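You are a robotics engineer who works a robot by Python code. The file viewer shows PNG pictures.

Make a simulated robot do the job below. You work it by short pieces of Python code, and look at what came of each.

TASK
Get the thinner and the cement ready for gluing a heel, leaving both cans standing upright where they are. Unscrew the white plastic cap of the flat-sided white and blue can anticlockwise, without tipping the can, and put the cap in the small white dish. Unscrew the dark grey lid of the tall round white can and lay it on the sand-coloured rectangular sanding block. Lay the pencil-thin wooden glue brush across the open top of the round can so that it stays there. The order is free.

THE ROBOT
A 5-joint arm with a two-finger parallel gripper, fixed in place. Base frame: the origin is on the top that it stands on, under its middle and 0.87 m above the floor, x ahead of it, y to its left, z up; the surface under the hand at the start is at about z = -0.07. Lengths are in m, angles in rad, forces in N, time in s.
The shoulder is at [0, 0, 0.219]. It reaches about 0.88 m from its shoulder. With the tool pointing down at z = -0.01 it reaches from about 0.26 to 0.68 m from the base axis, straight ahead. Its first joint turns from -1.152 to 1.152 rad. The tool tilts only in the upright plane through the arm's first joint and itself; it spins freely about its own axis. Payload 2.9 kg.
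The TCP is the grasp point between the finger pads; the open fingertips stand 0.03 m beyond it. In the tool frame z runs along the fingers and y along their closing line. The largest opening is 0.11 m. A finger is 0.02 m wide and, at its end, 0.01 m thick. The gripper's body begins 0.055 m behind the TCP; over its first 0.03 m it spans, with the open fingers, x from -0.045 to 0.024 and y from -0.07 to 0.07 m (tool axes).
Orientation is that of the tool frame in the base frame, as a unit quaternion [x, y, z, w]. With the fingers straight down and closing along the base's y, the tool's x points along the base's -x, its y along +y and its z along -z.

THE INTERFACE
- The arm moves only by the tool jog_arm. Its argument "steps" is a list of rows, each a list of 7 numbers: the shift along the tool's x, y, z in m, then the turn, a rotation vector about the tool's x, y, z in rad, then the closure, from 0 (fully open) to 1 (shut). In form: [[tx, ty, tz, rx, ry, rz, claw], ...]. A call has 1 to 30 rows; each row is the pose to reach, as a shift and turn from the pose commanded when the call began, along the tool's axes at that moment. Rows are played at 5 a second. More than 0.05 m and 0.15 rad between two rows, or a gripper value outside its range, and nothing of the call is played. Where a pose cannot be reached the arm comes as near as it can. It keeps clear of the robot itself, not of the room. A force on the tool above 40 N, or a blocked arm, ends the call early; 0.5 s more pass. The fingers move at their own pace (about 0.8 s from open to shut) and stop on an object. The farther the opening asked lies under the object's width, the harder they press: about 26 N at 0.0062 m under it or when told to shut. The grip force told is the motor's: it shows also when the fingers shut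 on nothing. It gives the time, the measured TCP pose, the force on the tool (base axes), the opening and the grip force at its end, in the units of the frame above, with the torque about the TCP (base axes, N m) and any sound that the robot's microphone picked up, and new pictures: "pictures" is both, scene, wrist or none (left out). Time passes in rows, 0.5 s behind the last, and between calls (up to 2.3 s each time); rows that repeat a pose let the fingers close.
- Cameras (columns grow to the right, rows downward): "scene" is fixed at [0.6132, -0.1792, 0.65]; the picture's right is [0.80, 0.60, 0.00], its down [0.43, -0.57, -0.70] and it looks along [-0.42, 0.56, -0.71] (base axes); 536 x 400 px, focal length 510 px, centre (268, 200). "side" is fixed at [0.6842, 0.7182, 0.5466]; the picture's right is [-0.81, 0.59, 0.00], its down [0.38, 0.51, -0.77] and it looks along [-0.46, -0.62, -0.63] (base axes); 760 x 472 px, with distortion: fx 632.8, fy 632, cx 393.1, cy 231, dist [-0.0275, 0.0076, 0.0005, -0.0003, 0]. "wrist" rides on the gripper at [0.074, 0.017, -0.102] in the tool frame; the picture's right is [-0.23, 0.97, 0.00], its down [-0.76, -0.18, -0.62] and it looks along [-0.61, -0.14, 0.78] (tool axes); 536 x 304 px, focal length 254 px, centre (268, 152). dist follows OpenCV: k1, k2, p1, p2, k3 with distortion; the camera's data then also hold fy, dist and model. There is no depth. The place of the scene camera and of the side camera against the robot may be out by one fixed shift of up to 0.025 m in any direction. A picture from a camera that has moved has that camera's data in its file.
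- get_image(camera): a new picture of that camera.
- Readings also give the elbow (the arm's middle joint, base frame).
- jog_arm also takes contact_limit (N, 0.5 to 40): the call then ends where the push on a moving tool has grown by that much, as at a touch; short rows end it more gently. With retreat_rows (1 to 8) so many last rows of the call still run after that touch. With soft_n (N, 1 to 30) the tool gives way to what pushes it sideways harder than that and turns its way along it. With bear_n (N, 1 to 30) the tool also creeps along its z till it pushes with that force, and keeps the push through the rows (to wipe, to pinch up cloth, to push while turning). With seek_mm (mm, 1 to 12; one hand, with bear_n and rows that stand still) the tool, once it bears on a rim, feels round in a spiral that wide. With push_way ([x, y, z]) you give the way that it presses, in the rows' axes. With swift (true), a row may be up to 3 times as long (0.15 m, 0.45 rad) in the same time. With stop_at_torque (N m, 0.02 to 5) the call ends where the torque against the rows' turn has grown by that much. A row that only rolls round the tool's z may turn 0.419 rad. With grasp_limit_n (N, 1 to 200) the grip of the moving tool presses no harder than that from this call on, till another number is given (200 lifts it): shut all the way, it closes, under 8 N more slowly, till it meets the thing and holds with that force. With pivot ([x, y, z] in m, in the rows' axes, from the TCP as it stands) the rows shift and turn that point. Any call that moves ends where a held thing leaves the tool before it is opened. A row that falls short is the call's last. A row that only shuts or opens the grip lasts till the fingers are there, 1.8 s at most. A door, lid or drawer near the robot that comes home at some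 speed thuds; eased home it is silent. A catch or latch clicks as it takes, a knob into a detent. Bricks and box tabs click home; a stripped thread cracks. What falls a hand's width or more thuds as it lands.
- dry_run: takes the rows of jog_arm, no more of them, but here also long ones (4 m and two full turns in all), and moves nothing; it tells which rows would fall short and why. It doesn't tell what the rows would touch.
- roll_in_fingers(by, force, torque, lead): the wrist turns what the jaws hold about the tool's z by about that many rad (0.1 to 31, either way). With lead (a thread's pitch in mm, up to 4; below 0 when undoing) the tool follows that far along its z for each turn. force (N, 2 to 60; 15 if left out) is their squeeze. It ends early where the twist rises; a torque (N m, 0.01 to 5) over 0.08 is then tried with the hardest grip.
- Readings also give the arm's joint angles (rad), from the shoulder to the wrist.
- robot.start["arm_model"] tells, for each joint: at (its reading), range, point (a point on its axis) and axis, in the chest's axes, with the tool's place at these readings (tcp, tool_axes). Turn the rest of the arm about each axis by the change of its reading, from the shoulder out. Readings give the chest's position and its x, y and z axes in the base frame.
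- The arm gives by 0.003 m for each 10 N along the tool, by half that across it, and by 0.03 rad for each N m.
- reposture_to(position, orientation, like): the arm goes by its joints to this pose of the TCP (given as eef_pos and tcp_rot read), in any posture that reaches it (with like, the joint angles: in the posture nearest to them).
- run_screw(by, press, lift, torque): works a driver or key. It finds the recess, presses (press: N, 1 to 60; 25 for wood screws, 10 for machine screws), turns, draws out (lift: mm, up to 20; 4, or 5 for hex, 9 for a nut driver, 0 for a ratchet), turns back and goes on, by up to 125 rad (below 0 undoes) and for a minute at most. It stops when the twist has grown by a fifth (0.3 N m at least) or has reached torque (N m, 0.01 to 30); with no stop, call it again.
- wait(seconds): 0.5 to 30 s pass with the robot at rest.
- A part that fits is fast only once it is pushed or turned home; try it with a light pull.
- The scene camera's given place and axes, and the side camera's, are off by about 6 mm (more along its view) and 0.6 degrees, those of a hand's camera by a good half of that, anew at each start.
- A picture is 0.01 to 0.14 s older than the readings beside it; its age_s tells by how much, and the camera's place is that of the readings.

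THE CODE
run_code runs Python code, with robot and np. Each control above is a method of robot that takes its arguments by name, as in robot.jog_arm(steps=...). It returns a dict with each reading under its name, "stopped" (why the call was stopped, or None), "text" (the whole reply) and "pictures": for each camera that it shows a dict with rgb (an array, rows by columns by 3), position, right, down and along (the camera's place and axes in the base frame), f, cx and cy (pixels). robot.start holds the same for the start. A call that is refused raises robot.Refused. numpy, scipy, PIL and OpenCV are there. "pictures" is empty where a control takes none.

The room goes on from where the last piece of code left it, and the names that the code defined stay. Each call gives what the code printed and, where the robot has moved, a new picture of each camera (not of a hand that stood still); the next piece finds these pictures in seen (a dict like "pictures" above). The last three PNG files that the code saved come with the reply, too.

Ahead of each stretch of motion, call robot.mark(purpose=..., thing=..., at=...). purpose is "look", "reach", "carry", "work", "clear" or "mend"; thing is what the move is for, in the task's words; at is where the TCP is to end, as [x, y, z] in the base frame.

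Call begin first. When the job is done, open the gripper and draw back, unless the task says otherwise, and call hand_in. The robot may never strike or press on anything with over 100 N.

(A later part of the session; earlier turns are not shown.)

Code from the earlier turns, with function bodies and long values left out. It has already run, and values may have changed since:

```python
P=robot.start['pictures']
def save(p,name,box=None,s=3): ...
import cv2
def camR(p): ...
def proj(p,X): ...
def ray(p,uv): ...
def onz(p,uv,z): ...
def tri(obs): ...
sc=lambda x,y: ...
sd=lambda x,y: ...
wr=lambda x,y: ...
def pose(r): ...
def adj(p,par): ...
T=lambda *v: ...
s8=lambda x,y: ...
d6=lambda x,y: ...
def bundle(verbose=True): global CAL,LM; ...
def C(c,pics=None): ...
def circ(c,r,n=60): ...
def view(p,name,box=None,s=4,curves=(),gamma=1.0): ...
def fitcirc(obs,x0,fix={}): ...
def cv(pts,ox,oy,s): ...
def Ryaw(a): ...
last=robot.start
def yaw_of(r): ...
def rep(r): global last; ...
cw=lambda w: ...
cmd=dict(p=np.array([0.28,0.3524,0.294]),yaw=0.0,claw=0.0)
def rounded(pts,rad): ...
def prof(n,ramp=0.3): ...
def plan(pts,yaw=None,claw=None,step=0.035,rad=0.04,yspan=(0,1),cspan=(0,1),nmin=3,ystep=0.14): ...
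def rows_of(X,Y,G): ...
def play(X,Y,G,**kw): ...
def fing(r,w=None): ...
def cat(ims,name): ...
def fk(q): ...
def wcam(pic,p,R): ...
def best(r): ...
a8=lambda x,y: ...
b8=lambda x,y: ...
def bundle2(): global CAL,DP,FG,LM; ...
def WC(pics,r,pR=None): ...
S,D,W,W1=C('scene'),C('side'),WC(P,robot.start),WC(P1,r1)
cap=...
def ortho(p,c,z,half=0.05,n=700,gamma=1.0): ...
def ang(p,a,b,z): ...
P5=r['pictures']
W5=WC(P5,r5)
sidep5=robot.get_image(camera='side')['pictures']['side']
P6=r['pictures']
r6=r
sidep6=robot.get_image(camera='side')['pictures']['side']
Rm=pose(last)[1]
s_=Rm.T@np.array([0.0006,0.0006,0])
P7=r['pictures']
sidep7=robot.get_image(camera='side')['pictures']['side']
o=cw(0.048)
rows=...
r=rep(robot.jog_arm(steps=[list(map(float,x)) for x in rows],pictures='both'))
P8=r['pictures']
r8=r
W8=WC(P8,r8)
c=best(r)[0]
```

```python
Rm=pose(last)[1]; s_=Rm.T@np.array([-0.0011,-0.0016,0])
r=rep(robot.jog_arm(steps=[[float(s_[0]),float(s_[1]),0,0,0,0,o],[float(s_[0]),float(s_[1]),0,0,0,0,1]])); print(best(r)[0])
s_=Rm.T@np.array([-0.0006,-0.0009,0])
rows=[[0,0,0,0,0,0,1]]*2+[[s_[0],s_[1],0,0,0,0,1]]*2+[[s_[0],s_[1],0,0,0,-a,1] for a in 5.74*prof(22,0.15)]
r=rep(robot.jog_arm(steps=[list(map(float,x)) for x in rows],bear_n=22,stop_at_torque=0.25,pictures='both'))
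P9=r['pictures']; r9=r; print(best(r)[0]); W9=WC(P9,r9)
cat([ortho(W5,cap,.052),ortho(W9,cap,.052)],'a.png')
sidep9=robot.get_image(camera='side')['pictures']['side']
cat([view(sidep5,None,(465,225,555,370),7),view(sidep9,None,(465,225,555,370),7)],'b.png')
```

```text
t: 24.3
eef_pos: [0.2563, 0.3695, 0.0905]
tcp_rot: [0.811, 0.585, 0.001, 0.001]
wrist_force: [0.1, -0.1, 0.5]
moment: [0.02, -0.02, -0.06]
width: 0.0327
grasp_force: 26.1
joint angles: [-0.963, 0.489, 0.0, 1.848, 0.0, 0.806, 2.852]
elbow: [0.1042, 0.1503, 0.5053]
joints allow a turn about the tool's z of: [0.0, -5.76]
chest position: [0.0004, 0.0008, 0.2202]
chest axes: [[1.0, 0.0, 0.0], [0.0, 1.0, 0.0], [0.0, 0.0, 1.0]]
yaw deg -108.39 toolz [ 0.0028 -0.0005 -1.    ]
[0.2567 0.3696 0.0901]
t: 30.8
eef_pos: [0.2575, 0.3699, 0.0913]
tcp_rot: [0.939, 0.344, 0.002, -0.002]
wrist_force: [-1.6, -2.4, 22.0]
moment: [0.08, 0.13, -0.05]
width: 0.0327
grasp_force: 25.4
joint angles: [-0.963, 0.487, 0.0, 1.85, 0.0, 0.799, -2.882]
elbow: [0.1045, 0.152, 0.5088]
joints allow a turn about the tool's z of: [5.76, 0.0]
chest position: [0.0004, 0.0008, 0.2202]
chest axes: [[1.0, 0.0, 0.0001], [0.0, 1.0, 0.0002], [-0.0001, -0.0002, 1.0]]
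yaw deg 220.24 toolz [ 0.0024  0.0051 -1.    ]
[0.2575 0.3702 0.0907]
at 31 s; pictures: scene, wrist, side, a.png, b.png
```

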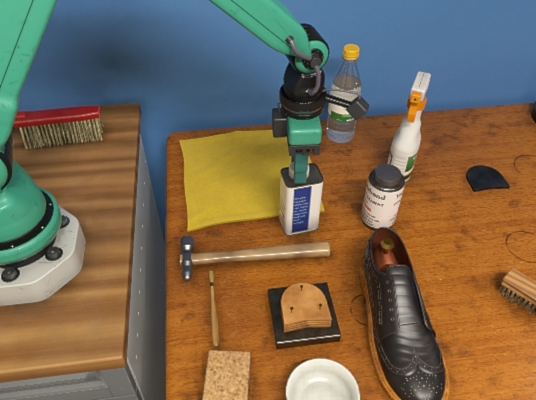

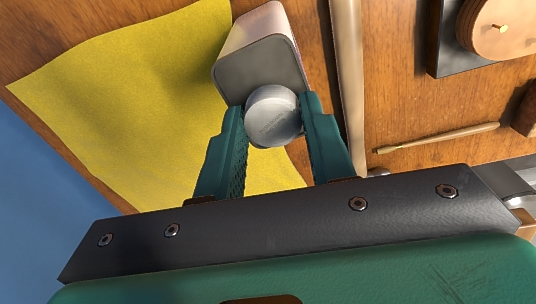

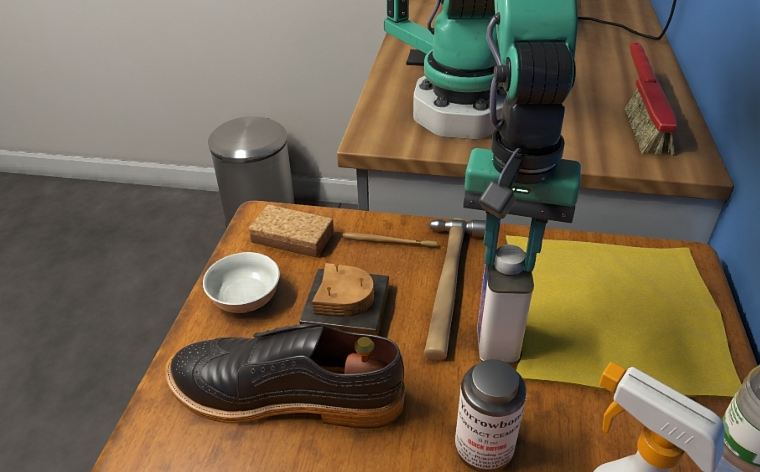

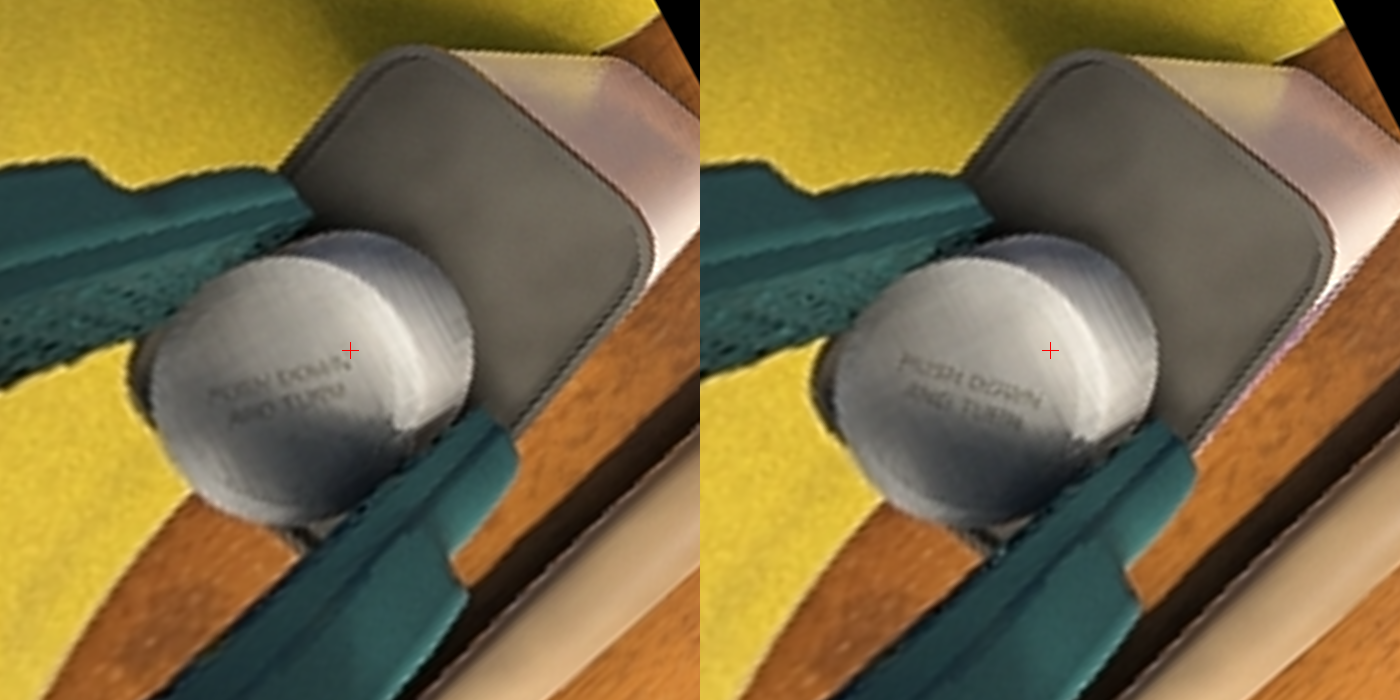

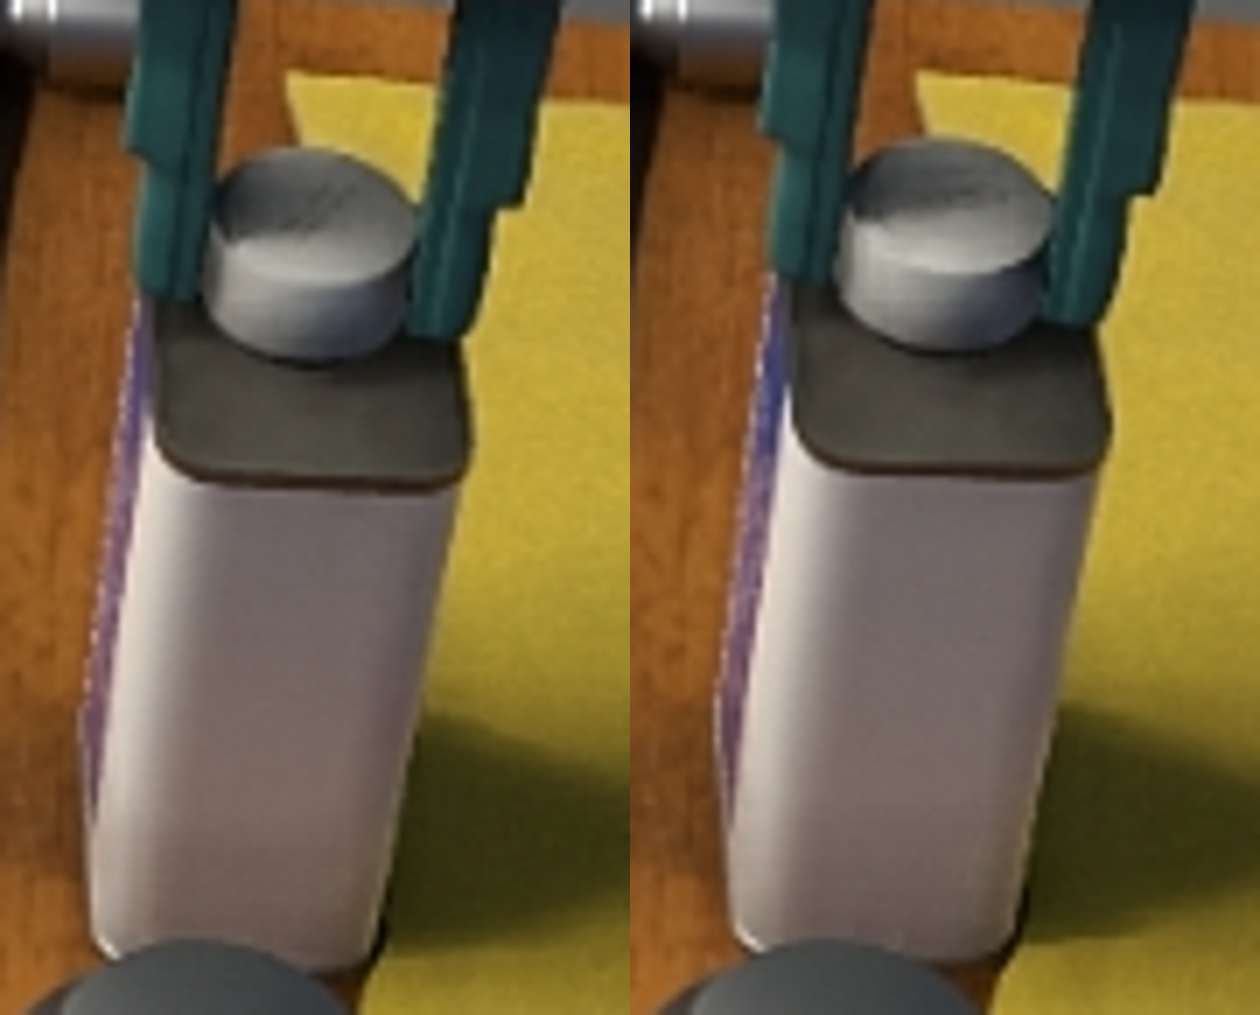

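```python
Rm=pose(last)[1]; s_=Rm.T@np.array([0.0010,0.0014,0])
rows=[[float(s_[0]*min(1,z/.011)),float(s_[1]*min(1,z/.011)),-z,0,0,0,1] for z in (0.004,0.008,0.012,0.015,0.015,0.015)]
r=rep(robot.jog_arm(steps=rows,pictures='both'))
P10=r['pictures']; r10=r; print(best(r)[0])
sidep10=robot.get_image(camera='side')['pictures']['side']
cat([view(sidep9,None,(465,225,555,370),7),view(sidep10,None,(465,225,555,370),7)],'b.png')
```

```text
t: 32.0
eef_pos: [0.2588, 0.3698, 0.0952]
tcp_rot: [0.938, 0.346, -0.002, 0.0]
wrist_force: [0.3, -0.5, -0.1]
mean force: [0.08, -0.03, 0.28]
moment: [0.01, 0.0, -0.01]
width: 0.0327
grasp_force: 25.5
joint angles: [-0.963, 0.482, 0.0, 1.841, 0.0, 0.822, -2.887]
elbow: [0.1059, 0.1484, 0.5034]
joints allow a turn about the tool's z of: [5.76, 0.0]
chest position: [0.0004, 0.0008, 0.2202]
chest axes: [[1.0, 0.0, 0.0], [0.0, 1.0, 0.0], [0.0, 0.0, 1.0]]
yaw deg 220.5 toolz [-0.0038 -0.0014 -1.    ]
[0.2581 0.37   0.0949]
at 32 s; pictures: scene, wrist, side, b.png
```

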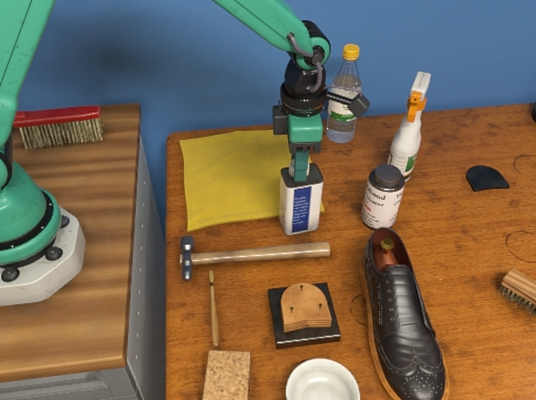

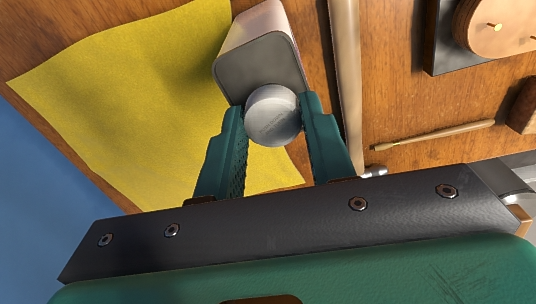

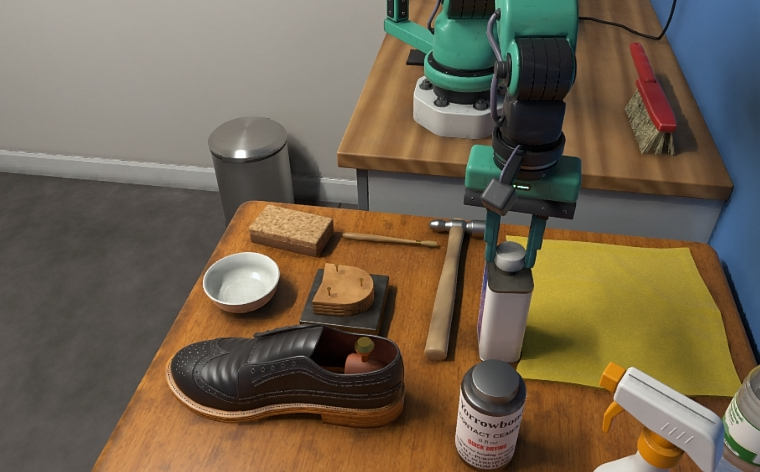

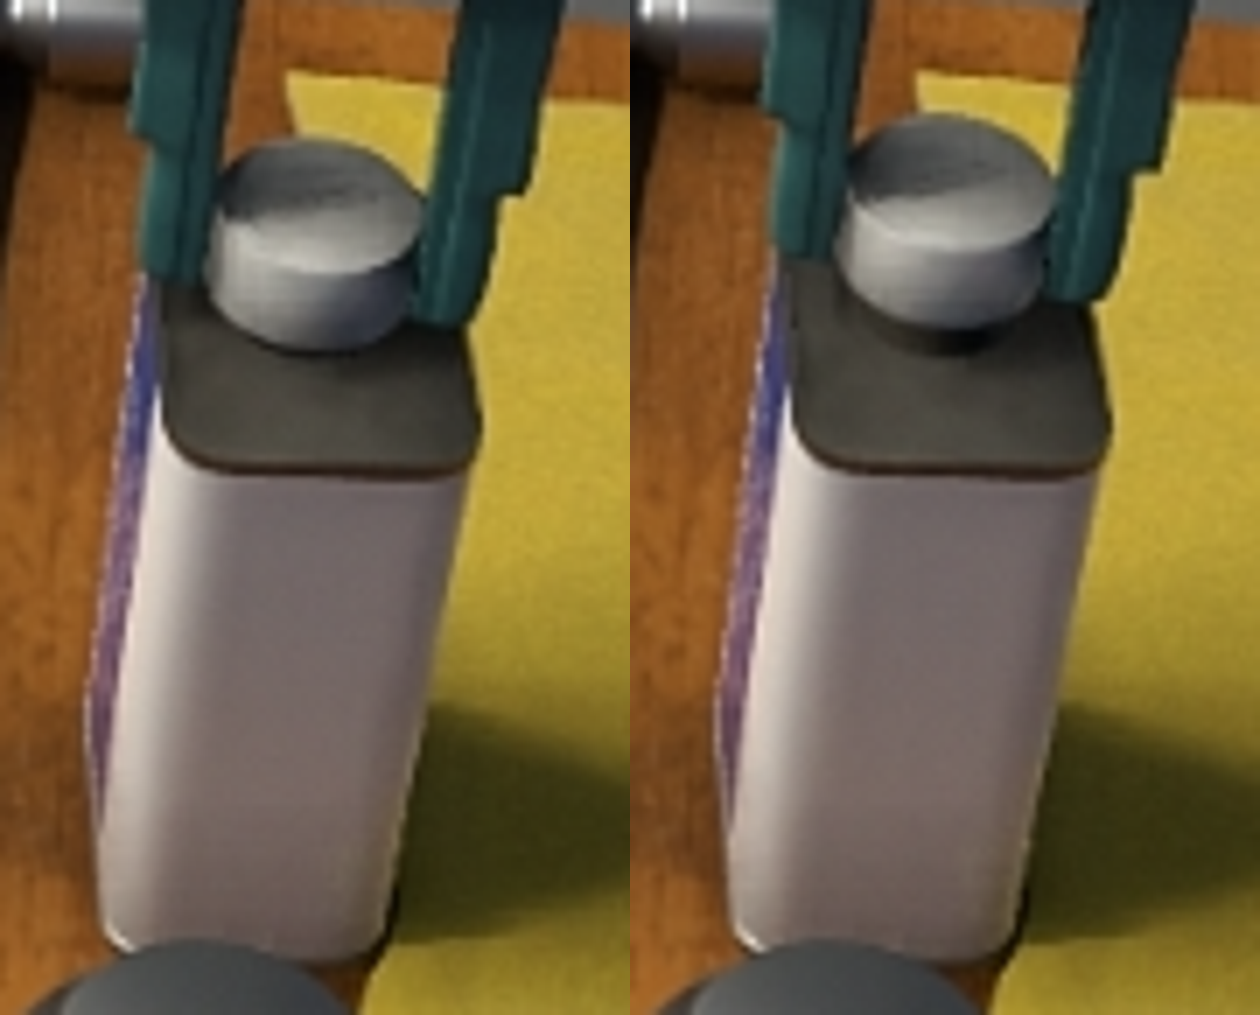

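```python
dish,e=fitcirc([(S,cv([(503,1085),(640,953),(800,1085),(560,980),(750,995)],160,120,4)),(D,cv([(150,360),(300,252),(420,325),(270,438),(200,282),(385,395)],160,180,3.5)),(W1,cv([(1038,915),(1200,1042),(1200,680),(1380,555)],360,30,8))],[.48,.1,-.03,.05]);print(dish,e)
lid,e=fitcirc([(S,cv([(1052,215),(1170,137),(1312,235),(1190,312)],270,150,10)),(D,cv([(243,230),(440,80),(668,270),(470,422),(300,355),(600,140)],445,350,9))],[.373,.471,.053,.022]);print(lid,e)
cs=[circ(dish[:3],dish[3]),circ([dish[0],dish[1],-.065],.028)]
cat([view(D,None,(195,245,290,320),8,gamma=2),view(D,None,(195,245,290,320),8,cs,gamma=2)],'a.png')
cmd.update(p=best(last)[0],yaw=yaw_of(last),claw=1.0)
pl=plan([[0.258,0.370,0.155],[dish[0],dish[1],0.085],[dish[0],dish[1],-0.005]],np.radians(105),rad=0.05,yspan=(0.15,0.95),step=0.04)
print(np.c_[pl[0],np.degrees(pl[1])]); print(robot.dry_run(steps=rows_of(*pl))['text'])
```

```text
[ 0.4805  0.1115 -0.0361  0.0507] [ 0.2 -0.2  0.2 -0.8  0.1 -1.   0.1  0.3  0.4  0.5  0.8  0.6 -0.  -1.4  0.4]
[0.3748 0.4732 0.0502 0.0225] [-0.3  0.1 -0.1  0.2 -0.1  0.   0.1 -0.1  0.1  0.1]
[[  0.2581   0.37     0.0972 220.4952]
 [  0.2581   0.37     0.1041 220.4952]
 [  0.2581   0.37     0.1156 220.4952]
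 [  0.2586   0.3694   0.1315 219.7777]
 [  0.2674   0.3591   0.1457 216.2593]
 [  0.2837   0.3402   0.1466 209.8412]
 [  0.3027   0.318    0.1409 202.1209]
 [  0.3221   0.2956   0.1348 194.4007]
 [  0.3414   0.2731   0.1288 186.6804]
 [  0.3607   0.2507   0.1227 178.9601]
 [  0.3801   0.2282   0.1166 171.2399]
 [  0.3994   0.2058   0.1105 163.5196]
 [  0.4187   0.1833   0.1044 155.7993]
 [  0.4381   0.1608   0.0984 148.0791]
 [  0.4572   0.1386   0.0913 140.3588]
 [  0.4732   0.12     0.075  132.6385]
 [  0.4798   0.1124   0.0522 124.9183]
 [  0.4805   0.1115   0.0317 117.198 ]
 [  0.4805   0.1115   0.0156 110.2858]
 [  0.4805   0.1115   0.0042 106.1889]
 [  0.4805   0.1115  -0.0027 105.    ]
 [  0.4805   0.1115  -0.005  105.    ]]
every row is in reach
at 32 s; pictures: scene, wrist, side, a.png
```

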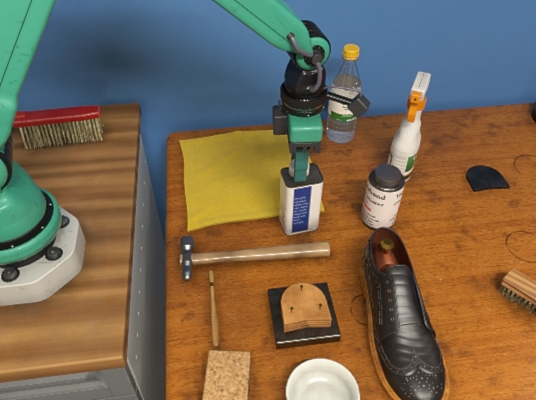

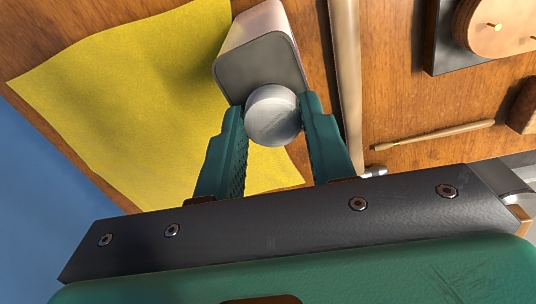

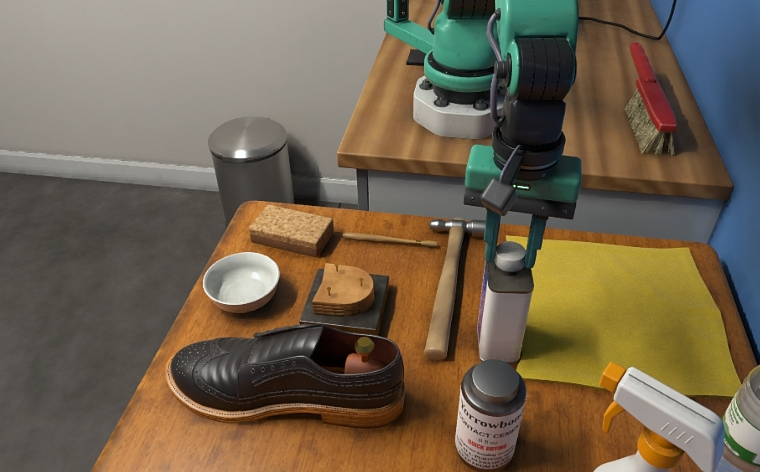

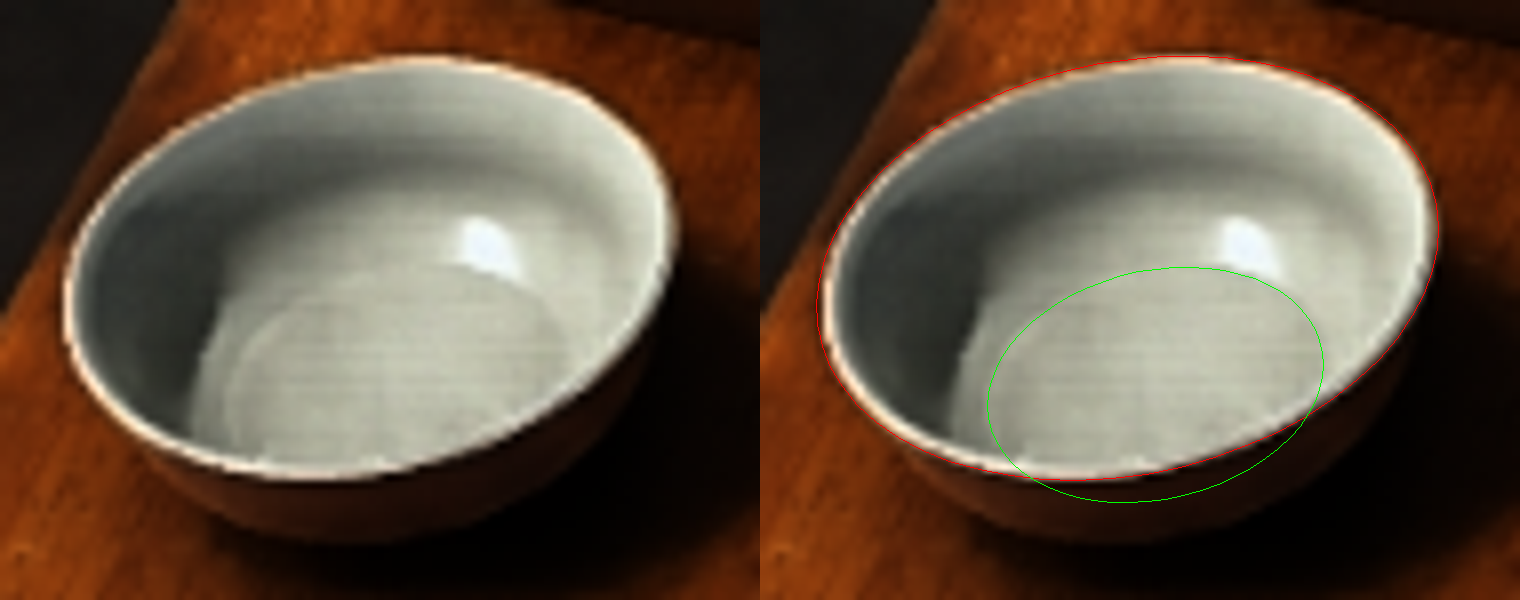

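```python
robot.mark(purpose="carry",thing="white plastic cap to the small white dish",at=[float(dish[0]),float(dish[1]),-0.030])
pl=plan([[0.258,0.370,0.16],[dish[0],dish[1],0.085],[dish[0],dish[1],-0.018]],np.radians(105),rad=0.05,yspan=(0.15,0.92),step=0.04)
r=play(*pl,pictures='both'); P11=r['pictures']; r11=r
if not r['stopped']:
    cmd['p']=best(r)[0]
    r=play(*plan([[dish[0],dish[1],-0.0315]],step=0.0025),contact_limit=2.5); print(best(r)[0])
```

```text
t: 36.8
eef_pos: [0.4797, 0.1112, -0.0189]
tcp_rot: [0.794, -0.608, 0.0, 0.0]
wrist_force: [0.5, 0.0, 0.9]
moment: [0.02, 0.01, 0.01]
width: 0.0327
grasp_force: 25.8
joint angles: [-0.229, 0.798, 0.0, 1.693, 0.0, 0.648, -1.607]
elbow: [0.2575, 0.0626, 0.4385]
joints allow a turn about the tool's z of: [4.538, -1.396]
chest position: [0.0004, 0.0008, 0.2202]
chest axes: [[1.0, 0.0, 0.0], [0.0, 1.0, 0.0], [0.0, 0.0, 1.0]]
yaw deg 105.11 toolz [ 0. -0. -1.]
t: 39.2
eef_pos: [0.4827, 0.1121, -0.0305]
tcp_rot: [0.794, -0.608, 0.0, 0.0]
wrist_force: [-0.2, 0.1, 0.7]
moment: [-0.04, 0.03, -0.03]
width: 0.0327
grasp_force: 26.2
joint angles: [-0.229, 0.827, 0.0, 1.681, 0.0, 0.632, -1.607]
elbow: [0.2643, 0.061, 0.4286]
joints allow a turn about the tool's z of: [4.538, -1.396]
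chest position: [0.0004, 0.0008, 0.2202]
chest axes: [[1.0, 0.0, 0.0], [0.0, 1.0, 0.0], [0.0, 0.0, 1.0]]
stopped in row 8: the force on the tool changed by as much as was asked; the commanded pose now lies on the row's line, as far along as the tool got
yaw deg 105.11 toolz [ 0. -0. -1.]
STOPPED stopped in row 8: the force on the tool changed by as much as was asked; the commanded pose now lies on the row's line, as far along as the tool got
[ 0.4824  0.1122 -0.0303]
at 39 s; pictures: scene, wrist, side
```

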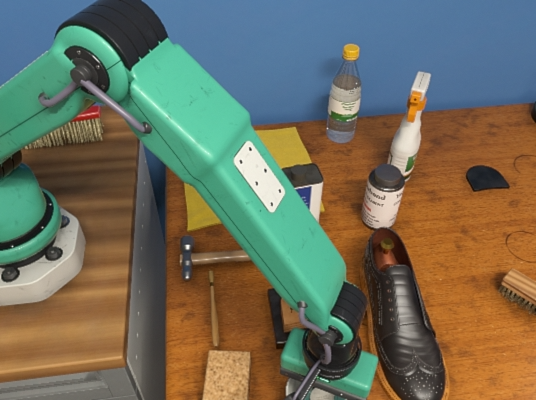

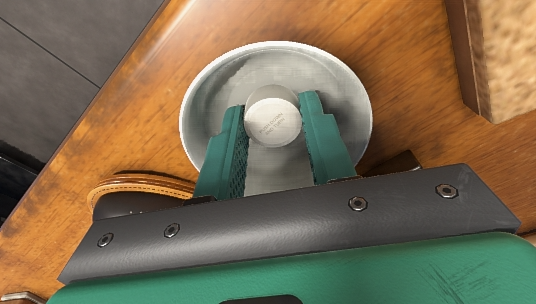

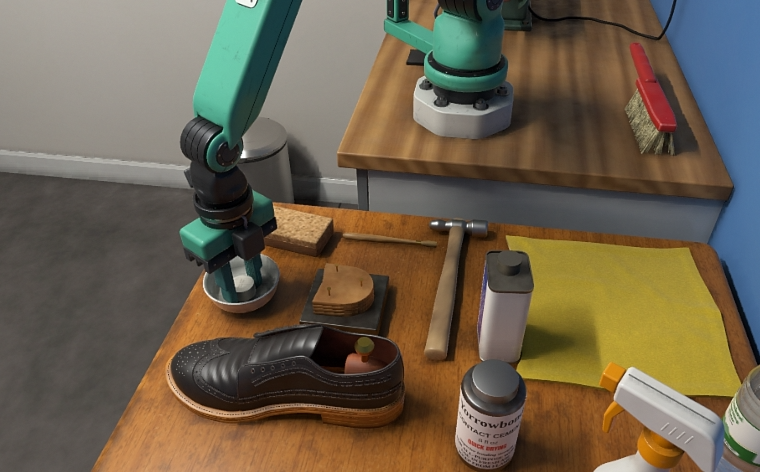

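```python
print('trigger',tri([(D,(605,430)),(W,wr(1408,168))]),'nozzle',tri([(S,(415,99.5)),(W,wr(1460,241))]))
cmd['p']=best(last)[0]; p=cmd['p'].copy()
robot.mark(purpose="clear",thing="white plastic cap in the small white dish",at=[float(p[0]),float(p[1]),0.03])
r=play([p],[cmd['yaw']],[cw(0.041)])
X,Y,G=plan([[p[0],p[1],0.11],[lid[0],lid[1],0.155],[lid[0],lid[1],0.099]],np.radians(-30),cw(0.064),rad=0.05,yspan=(0.15,0.92),cspan=(0.3,0.6),step=0.04)
print(len(X))
robot.mark(purpose="reach",thing="dark grey lid of the round can",at=[float(lid[0]),float(lid[1]),0.070])
r=play(X,Y,G); print(best(r)[0])
```

```text
trigger (array([0.3579, 0.5832, 0.082 ]), [array([0.5, 0. ]), array([-0.3,  0.2])]) nozzle (array([0.3598, 0.5666, 0.1427]), [array([-0.2,  0.2]), array([0.4, 0.2])])
t: 39.8
eef_pos: [0.4827, 0.1121, -0.0304]
tcp_rot: [0.794, -0.608, 0.0, 0.0]
wrist_force: [0.3, -0.4, 0.9]
mean force: [-0.41, 0.26, 0.65]
moment: [-0.01, -0.01, 0.01]
width: 0.0413
grasp_force: 0.0
joint angles: [-0.229, 0.827, 0.0, 1.682, 0.0, 0.632, -1.607]
elbow: [0.2643, 0.061, 0.4286]
joints allow a turn about the tool's z of: [4.538, -1.396]
chest position: [0.0004, 0.0008, 0.2202]
chest axes: [[1.0, 0.0, 0.0], [0.0, 1.0, 0.0], [0.0, 0.0, 1.0]]
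yaw deg 105.11 toolz [ 0. -0. -1.]
26
t: 45.4
eef_pos: [0.3747, 0.4731, 0.0991]
tcp_rot: [0.259, 0.966, -0.002, 0.0]
wrist_force: [-0.2, 0.8, -0.4]
moment: [0.0, -0.03, 0.01]
width: 0.0627
grasp_force: 0.0
joint angles: [-0.904, 0.883, 0.0, 1.108, 0.0, 1.154, 1.426]
elbow: [0.173, 0.2175, 0.4113]
joints allow a turn about the tool's z of: [1.571, -4.363]
chest position: [0.0004, 0.0008, 0.2202]
chest axes: [[1.0, 0.0, 0.0], [0.0, 1.0, 0.0], [0.0, 0.0, 1.0]]
yaw deg -30.02 toolz [-0.001  -0.0039 -1.    ]
[0.3738 0.4734 0.0992]
at 45 s; pictures: scene, wrist, side
```

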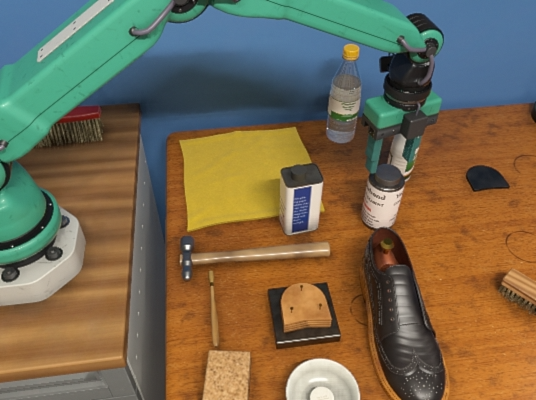

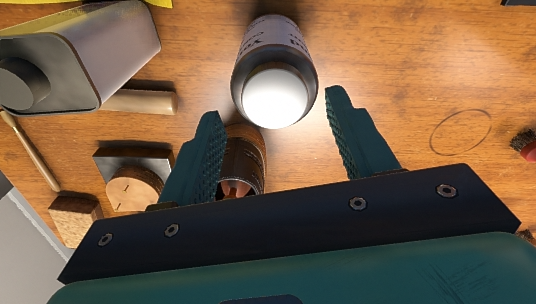

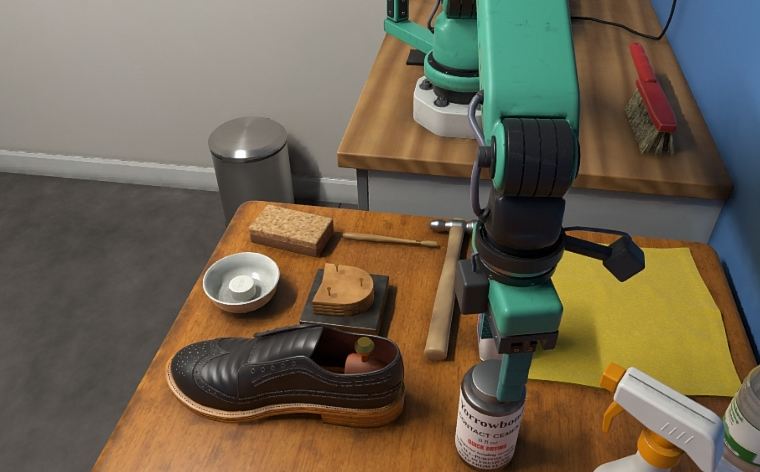

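```python
P12=dict(seen); r12=last; W12=WC(P12,r12); c=best(r12)[0]
print(pose(r12)[0],fk(r12['joint angles'])[0])
cs=[circ(lid[:3],lid[3]),circ(lid[:3]-[0,0,.0125],lid[3]),circ(lid[:3]-[0,0,.0175],.0315)]
cat([view(W12,None,(220,5,335,140),7),view(W12,None,(220,5,335,140),7,cs)],'a.png')
cat([ortho(W12,c,lid[2],.035)],'b.png')
cs=[circ(lid[:3],lid[3])]+fing(r12)
cat([view(C('scene',P12),None,(355,130,425,210),10,cs),view(C('side',P12),None,(450,335,545,430),9,cs)],'c.png')
```

```text
[0.3747 0.4731 0.0991] [0.3728 0.4736 0.0992]
at 45 s; pictures: a.png, b.png, c.png
```

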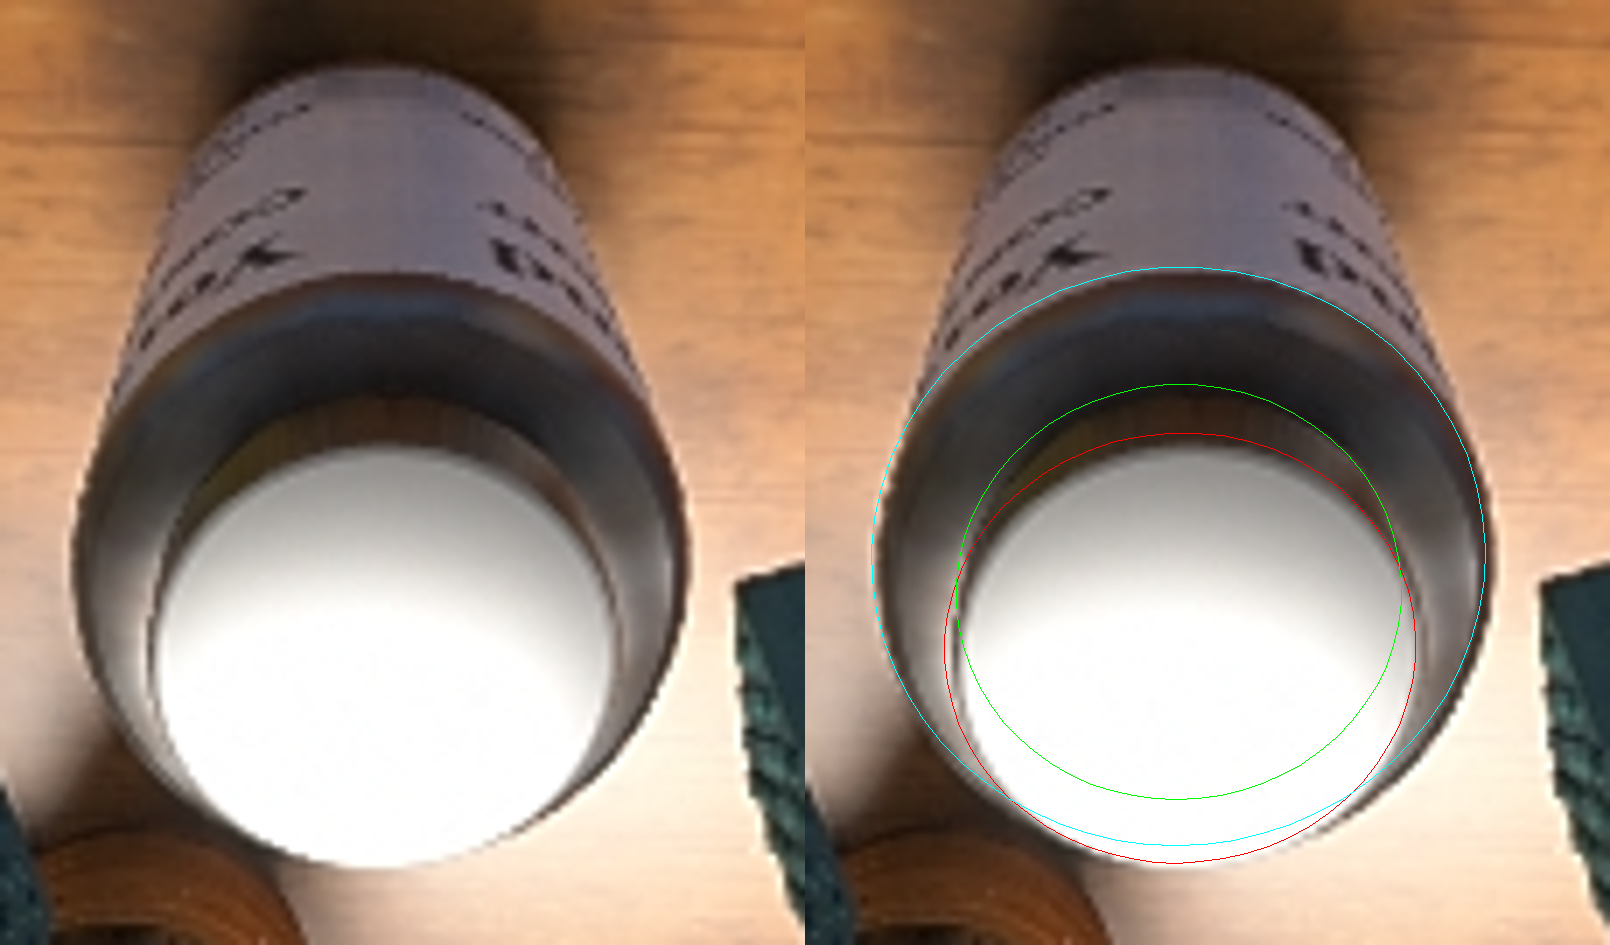

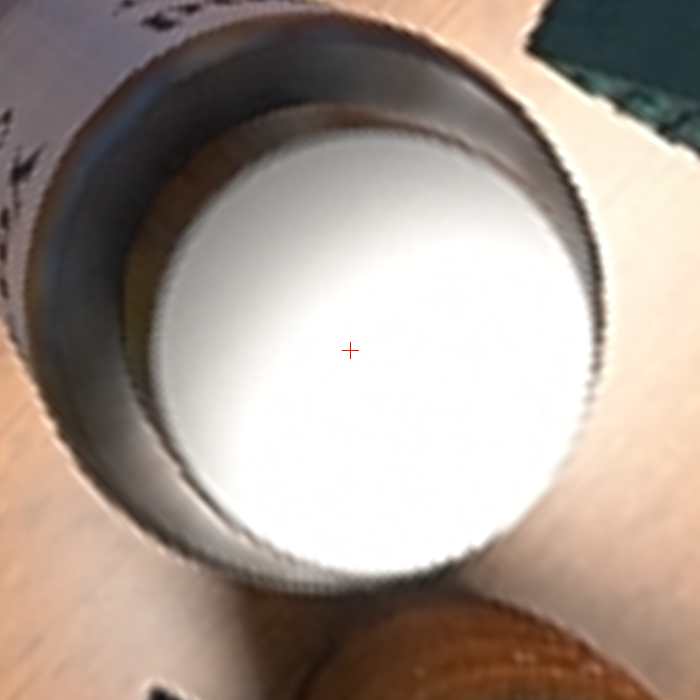

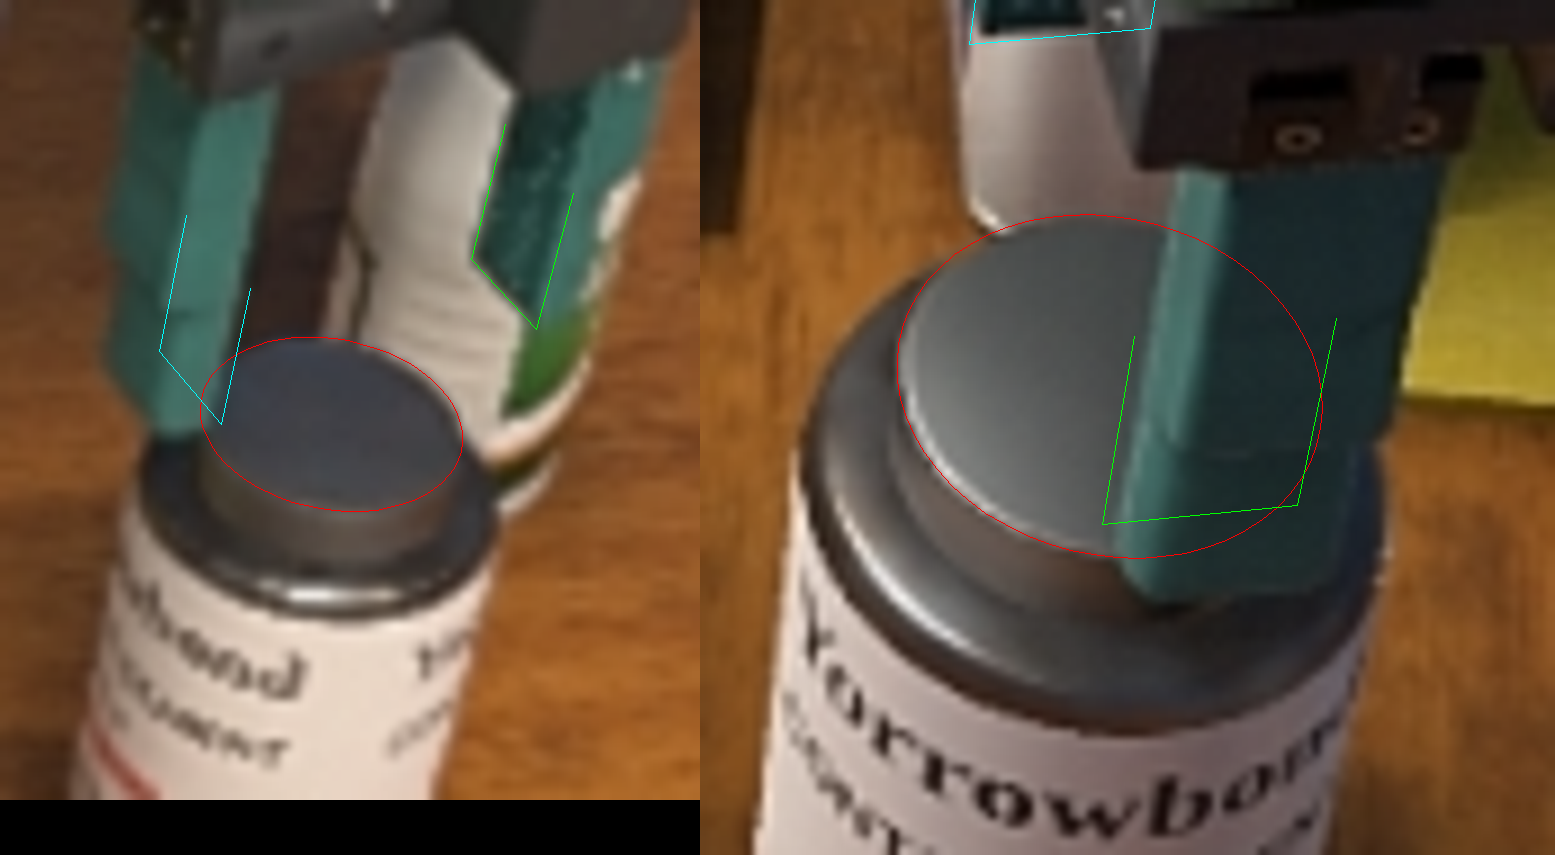

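```python
cmd['p']=best(r12)[0]
X,Y,G=plan([[c[0]+0.0015,c[1]+0.0,0.0698]],step=0.012)
X=np.r_[X,[X[-1]]];Y=np.r_[Y,Y[-1]];G=np.r_[G,1.0]
r=play(X,Y,G,contact_limit=10,pictures='both'); print(best(r)[0])
P13=r['pictures']; r13=r; W13=WC(P13,r13)
side13=robot.get_image(camera='side')['pictures']['side']
cat([ortho(W13,best(r)[0],lid[2],.035),view(side13,None,(445,335,545,472),6),view(P13['scene'],None,(355,140,425,235),8)],'a.png')
```

```text
t: 47.9
eef_pos: [0.376, 0.4719, 0.0695]
tcp_rot: [0.258, 0.966, -0.001, 0.001]
wrist_force: [0.1, 0.1, 0.5]
moment: [-0.02, -0.01, -0.01]
width: 0.0441
grasp_force: 26.0
joint angles: [-0.901, 0.925, 0.0, 1.121, 0.0, 1.098, 1.422]
elbow: [0.1819, 0.2291, 0.4]
joints allow a turn about the tool's z of: [1.571, -4.363]
chest position: [0.0004, 0.0008, 0.2202]
chest axes: [[1.0, 0.0, 0.0], [0.0, 1.0, 0.0], [0.0, 0.0, 1.0]]
yaw deg -29.91 toolz [ 0.0014 -0.0024 -1.    ]
[0.3756 0.4728 0.0696]
at 48 s; pictures: scene, wrist, side, a.png
```

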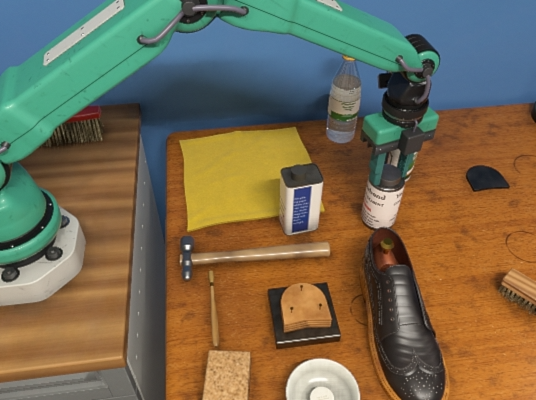

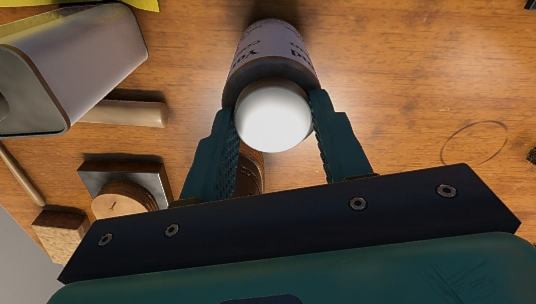

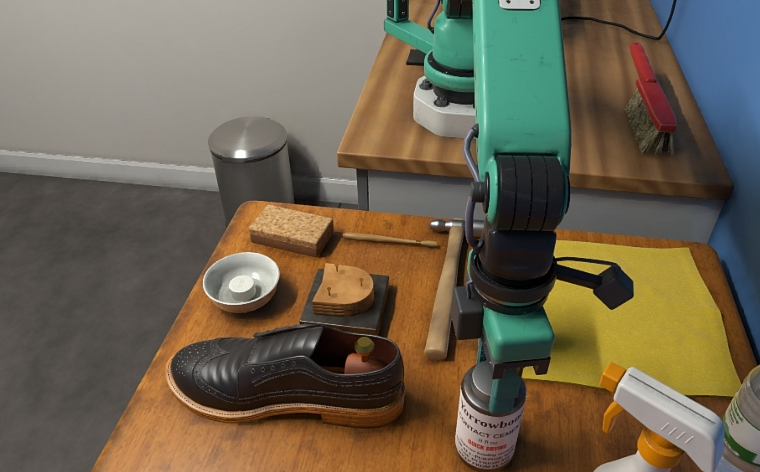

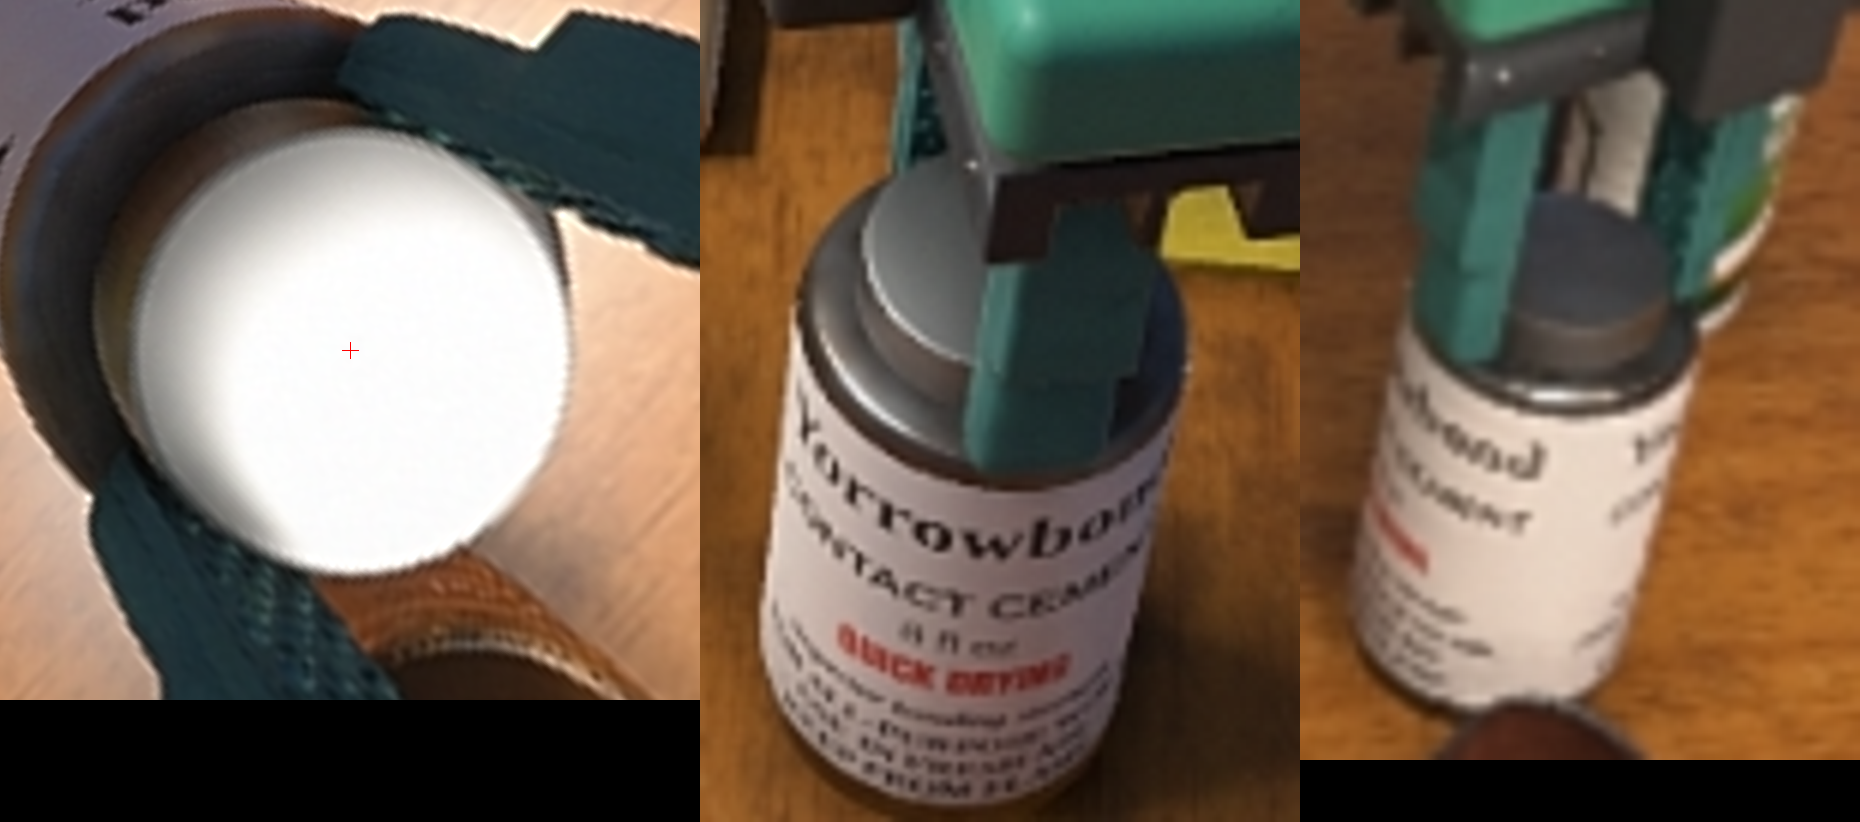

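```python
robot.mark(purpose="work",thing="dark grey lid of the round can",at=[0.3756,0.4728,0.070])
Rm=pose(last)[1]; rad_=np.array([0.622,0.783,0]); s_=Rm.T@(-0.0015*rad_)
rows=[[s_[0]*k,s_[1]*k,0,0,0,0,1] for k in (0.2,0.5,0.7,0.85,1,1,1,1)]+[[s_[0],s_[1],0,0,0,-a,1] for a in (0.05,0.12,0.2,0.28)]
r=rep(robot.jog_arm(steps=[list(map(float,x)) for x in rows],bear_n=29,pictures='both')); print(best(r)[0])
P14=r['pictures']; r14=r
side14=robot.get_image(camera='side')['pictures']['side']
cat([view(side13,None,(445,335,545,472),7),view(side14,None,(445,335,545,472),7)],'a.png')
def unwrap(p,c,a0,rad=0.0313,zs=(-0.055,0.03),span=60,n=720):
    a=np.radians(np.linspace(a0-span,a0+span,n)); z=np.linspace(zs[1],zs[0],500); aa,zz=np.meshgrid(a,z)
    uv=proj(p,np.c_[c[0]+rad*np.cos(aa.ravel()),c[1]+rad*np.sin(aa.ravel()),zz.ravel()]).reshape(500,n,2).astype('float32')-0.5
    return cv2.remap(np.asarray(p['rgb']).astype('uint8'),uv[...,0],uv[...,1],cv2.INTER_CUBIC)
def canturn(pic,cam='side'):
    a0=38 if cam=='side' else -70
    A=unwrap(adj(P[cam],CAL[cam]),lid,a0); B=unwrap(adj(pic,CAL[cam]),lid,a0)
    hp=lambda x:(lambda g:g/cv2.GaussianBlur(g,(0,0),30))(cv2.cvtColor(x,cv2.COLOR_RGB2GRAY).astype('float32')+5)
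    m=cv2.matchTemplate(hp(B),hp(A)[30:-30,200:-200],cv2.TM_CCOEFF_NORMED); _,mx,_,l=cv2.minMaxLoc(m)
    return round((l[0]-200)/6,1),l[1]-30,round(mx,2)
print(canturn(side13),canturn(side14),canturn(P14['scene'],'scene'))
```

```text
t: 50.8
eef_pos: [0.3754, 0.4749, 0.069]
tcp_rot: [0.126, 0.992, 0.002, 0.001]
wrist_force: [-1.7, 1.8, 27.1]
moment: [-0.41, 0.3, -0.31]
width: 0.0441
grasp_force: 25.1
joint angles: [-0.901, 0.927, 0.0, 1.121, 0.0, 1.094, 1.155]
elbow: [0.1819, 0.2291, 0.4]
joints allow a turn about the tool's z of: [1.745, -4.014]
chest position: [0.0004, 0.0008, 0.2202]
chest axes: [[1.0, 0.0, 0.0003], [0.0, 1.0, 0.0003], [-0.0003, -0.0003, 1.0]]
yaw deg -14.48 toolz [ 0.0025  0.0037 -1.    ]
[0.3754 0.4744 0.0687]
(0.0, 1, 0.99) (16.8, 8, 0.91) (15.8, -5, 0.91)
at 51 s; pictures: scene, wrist, side, a.png
```

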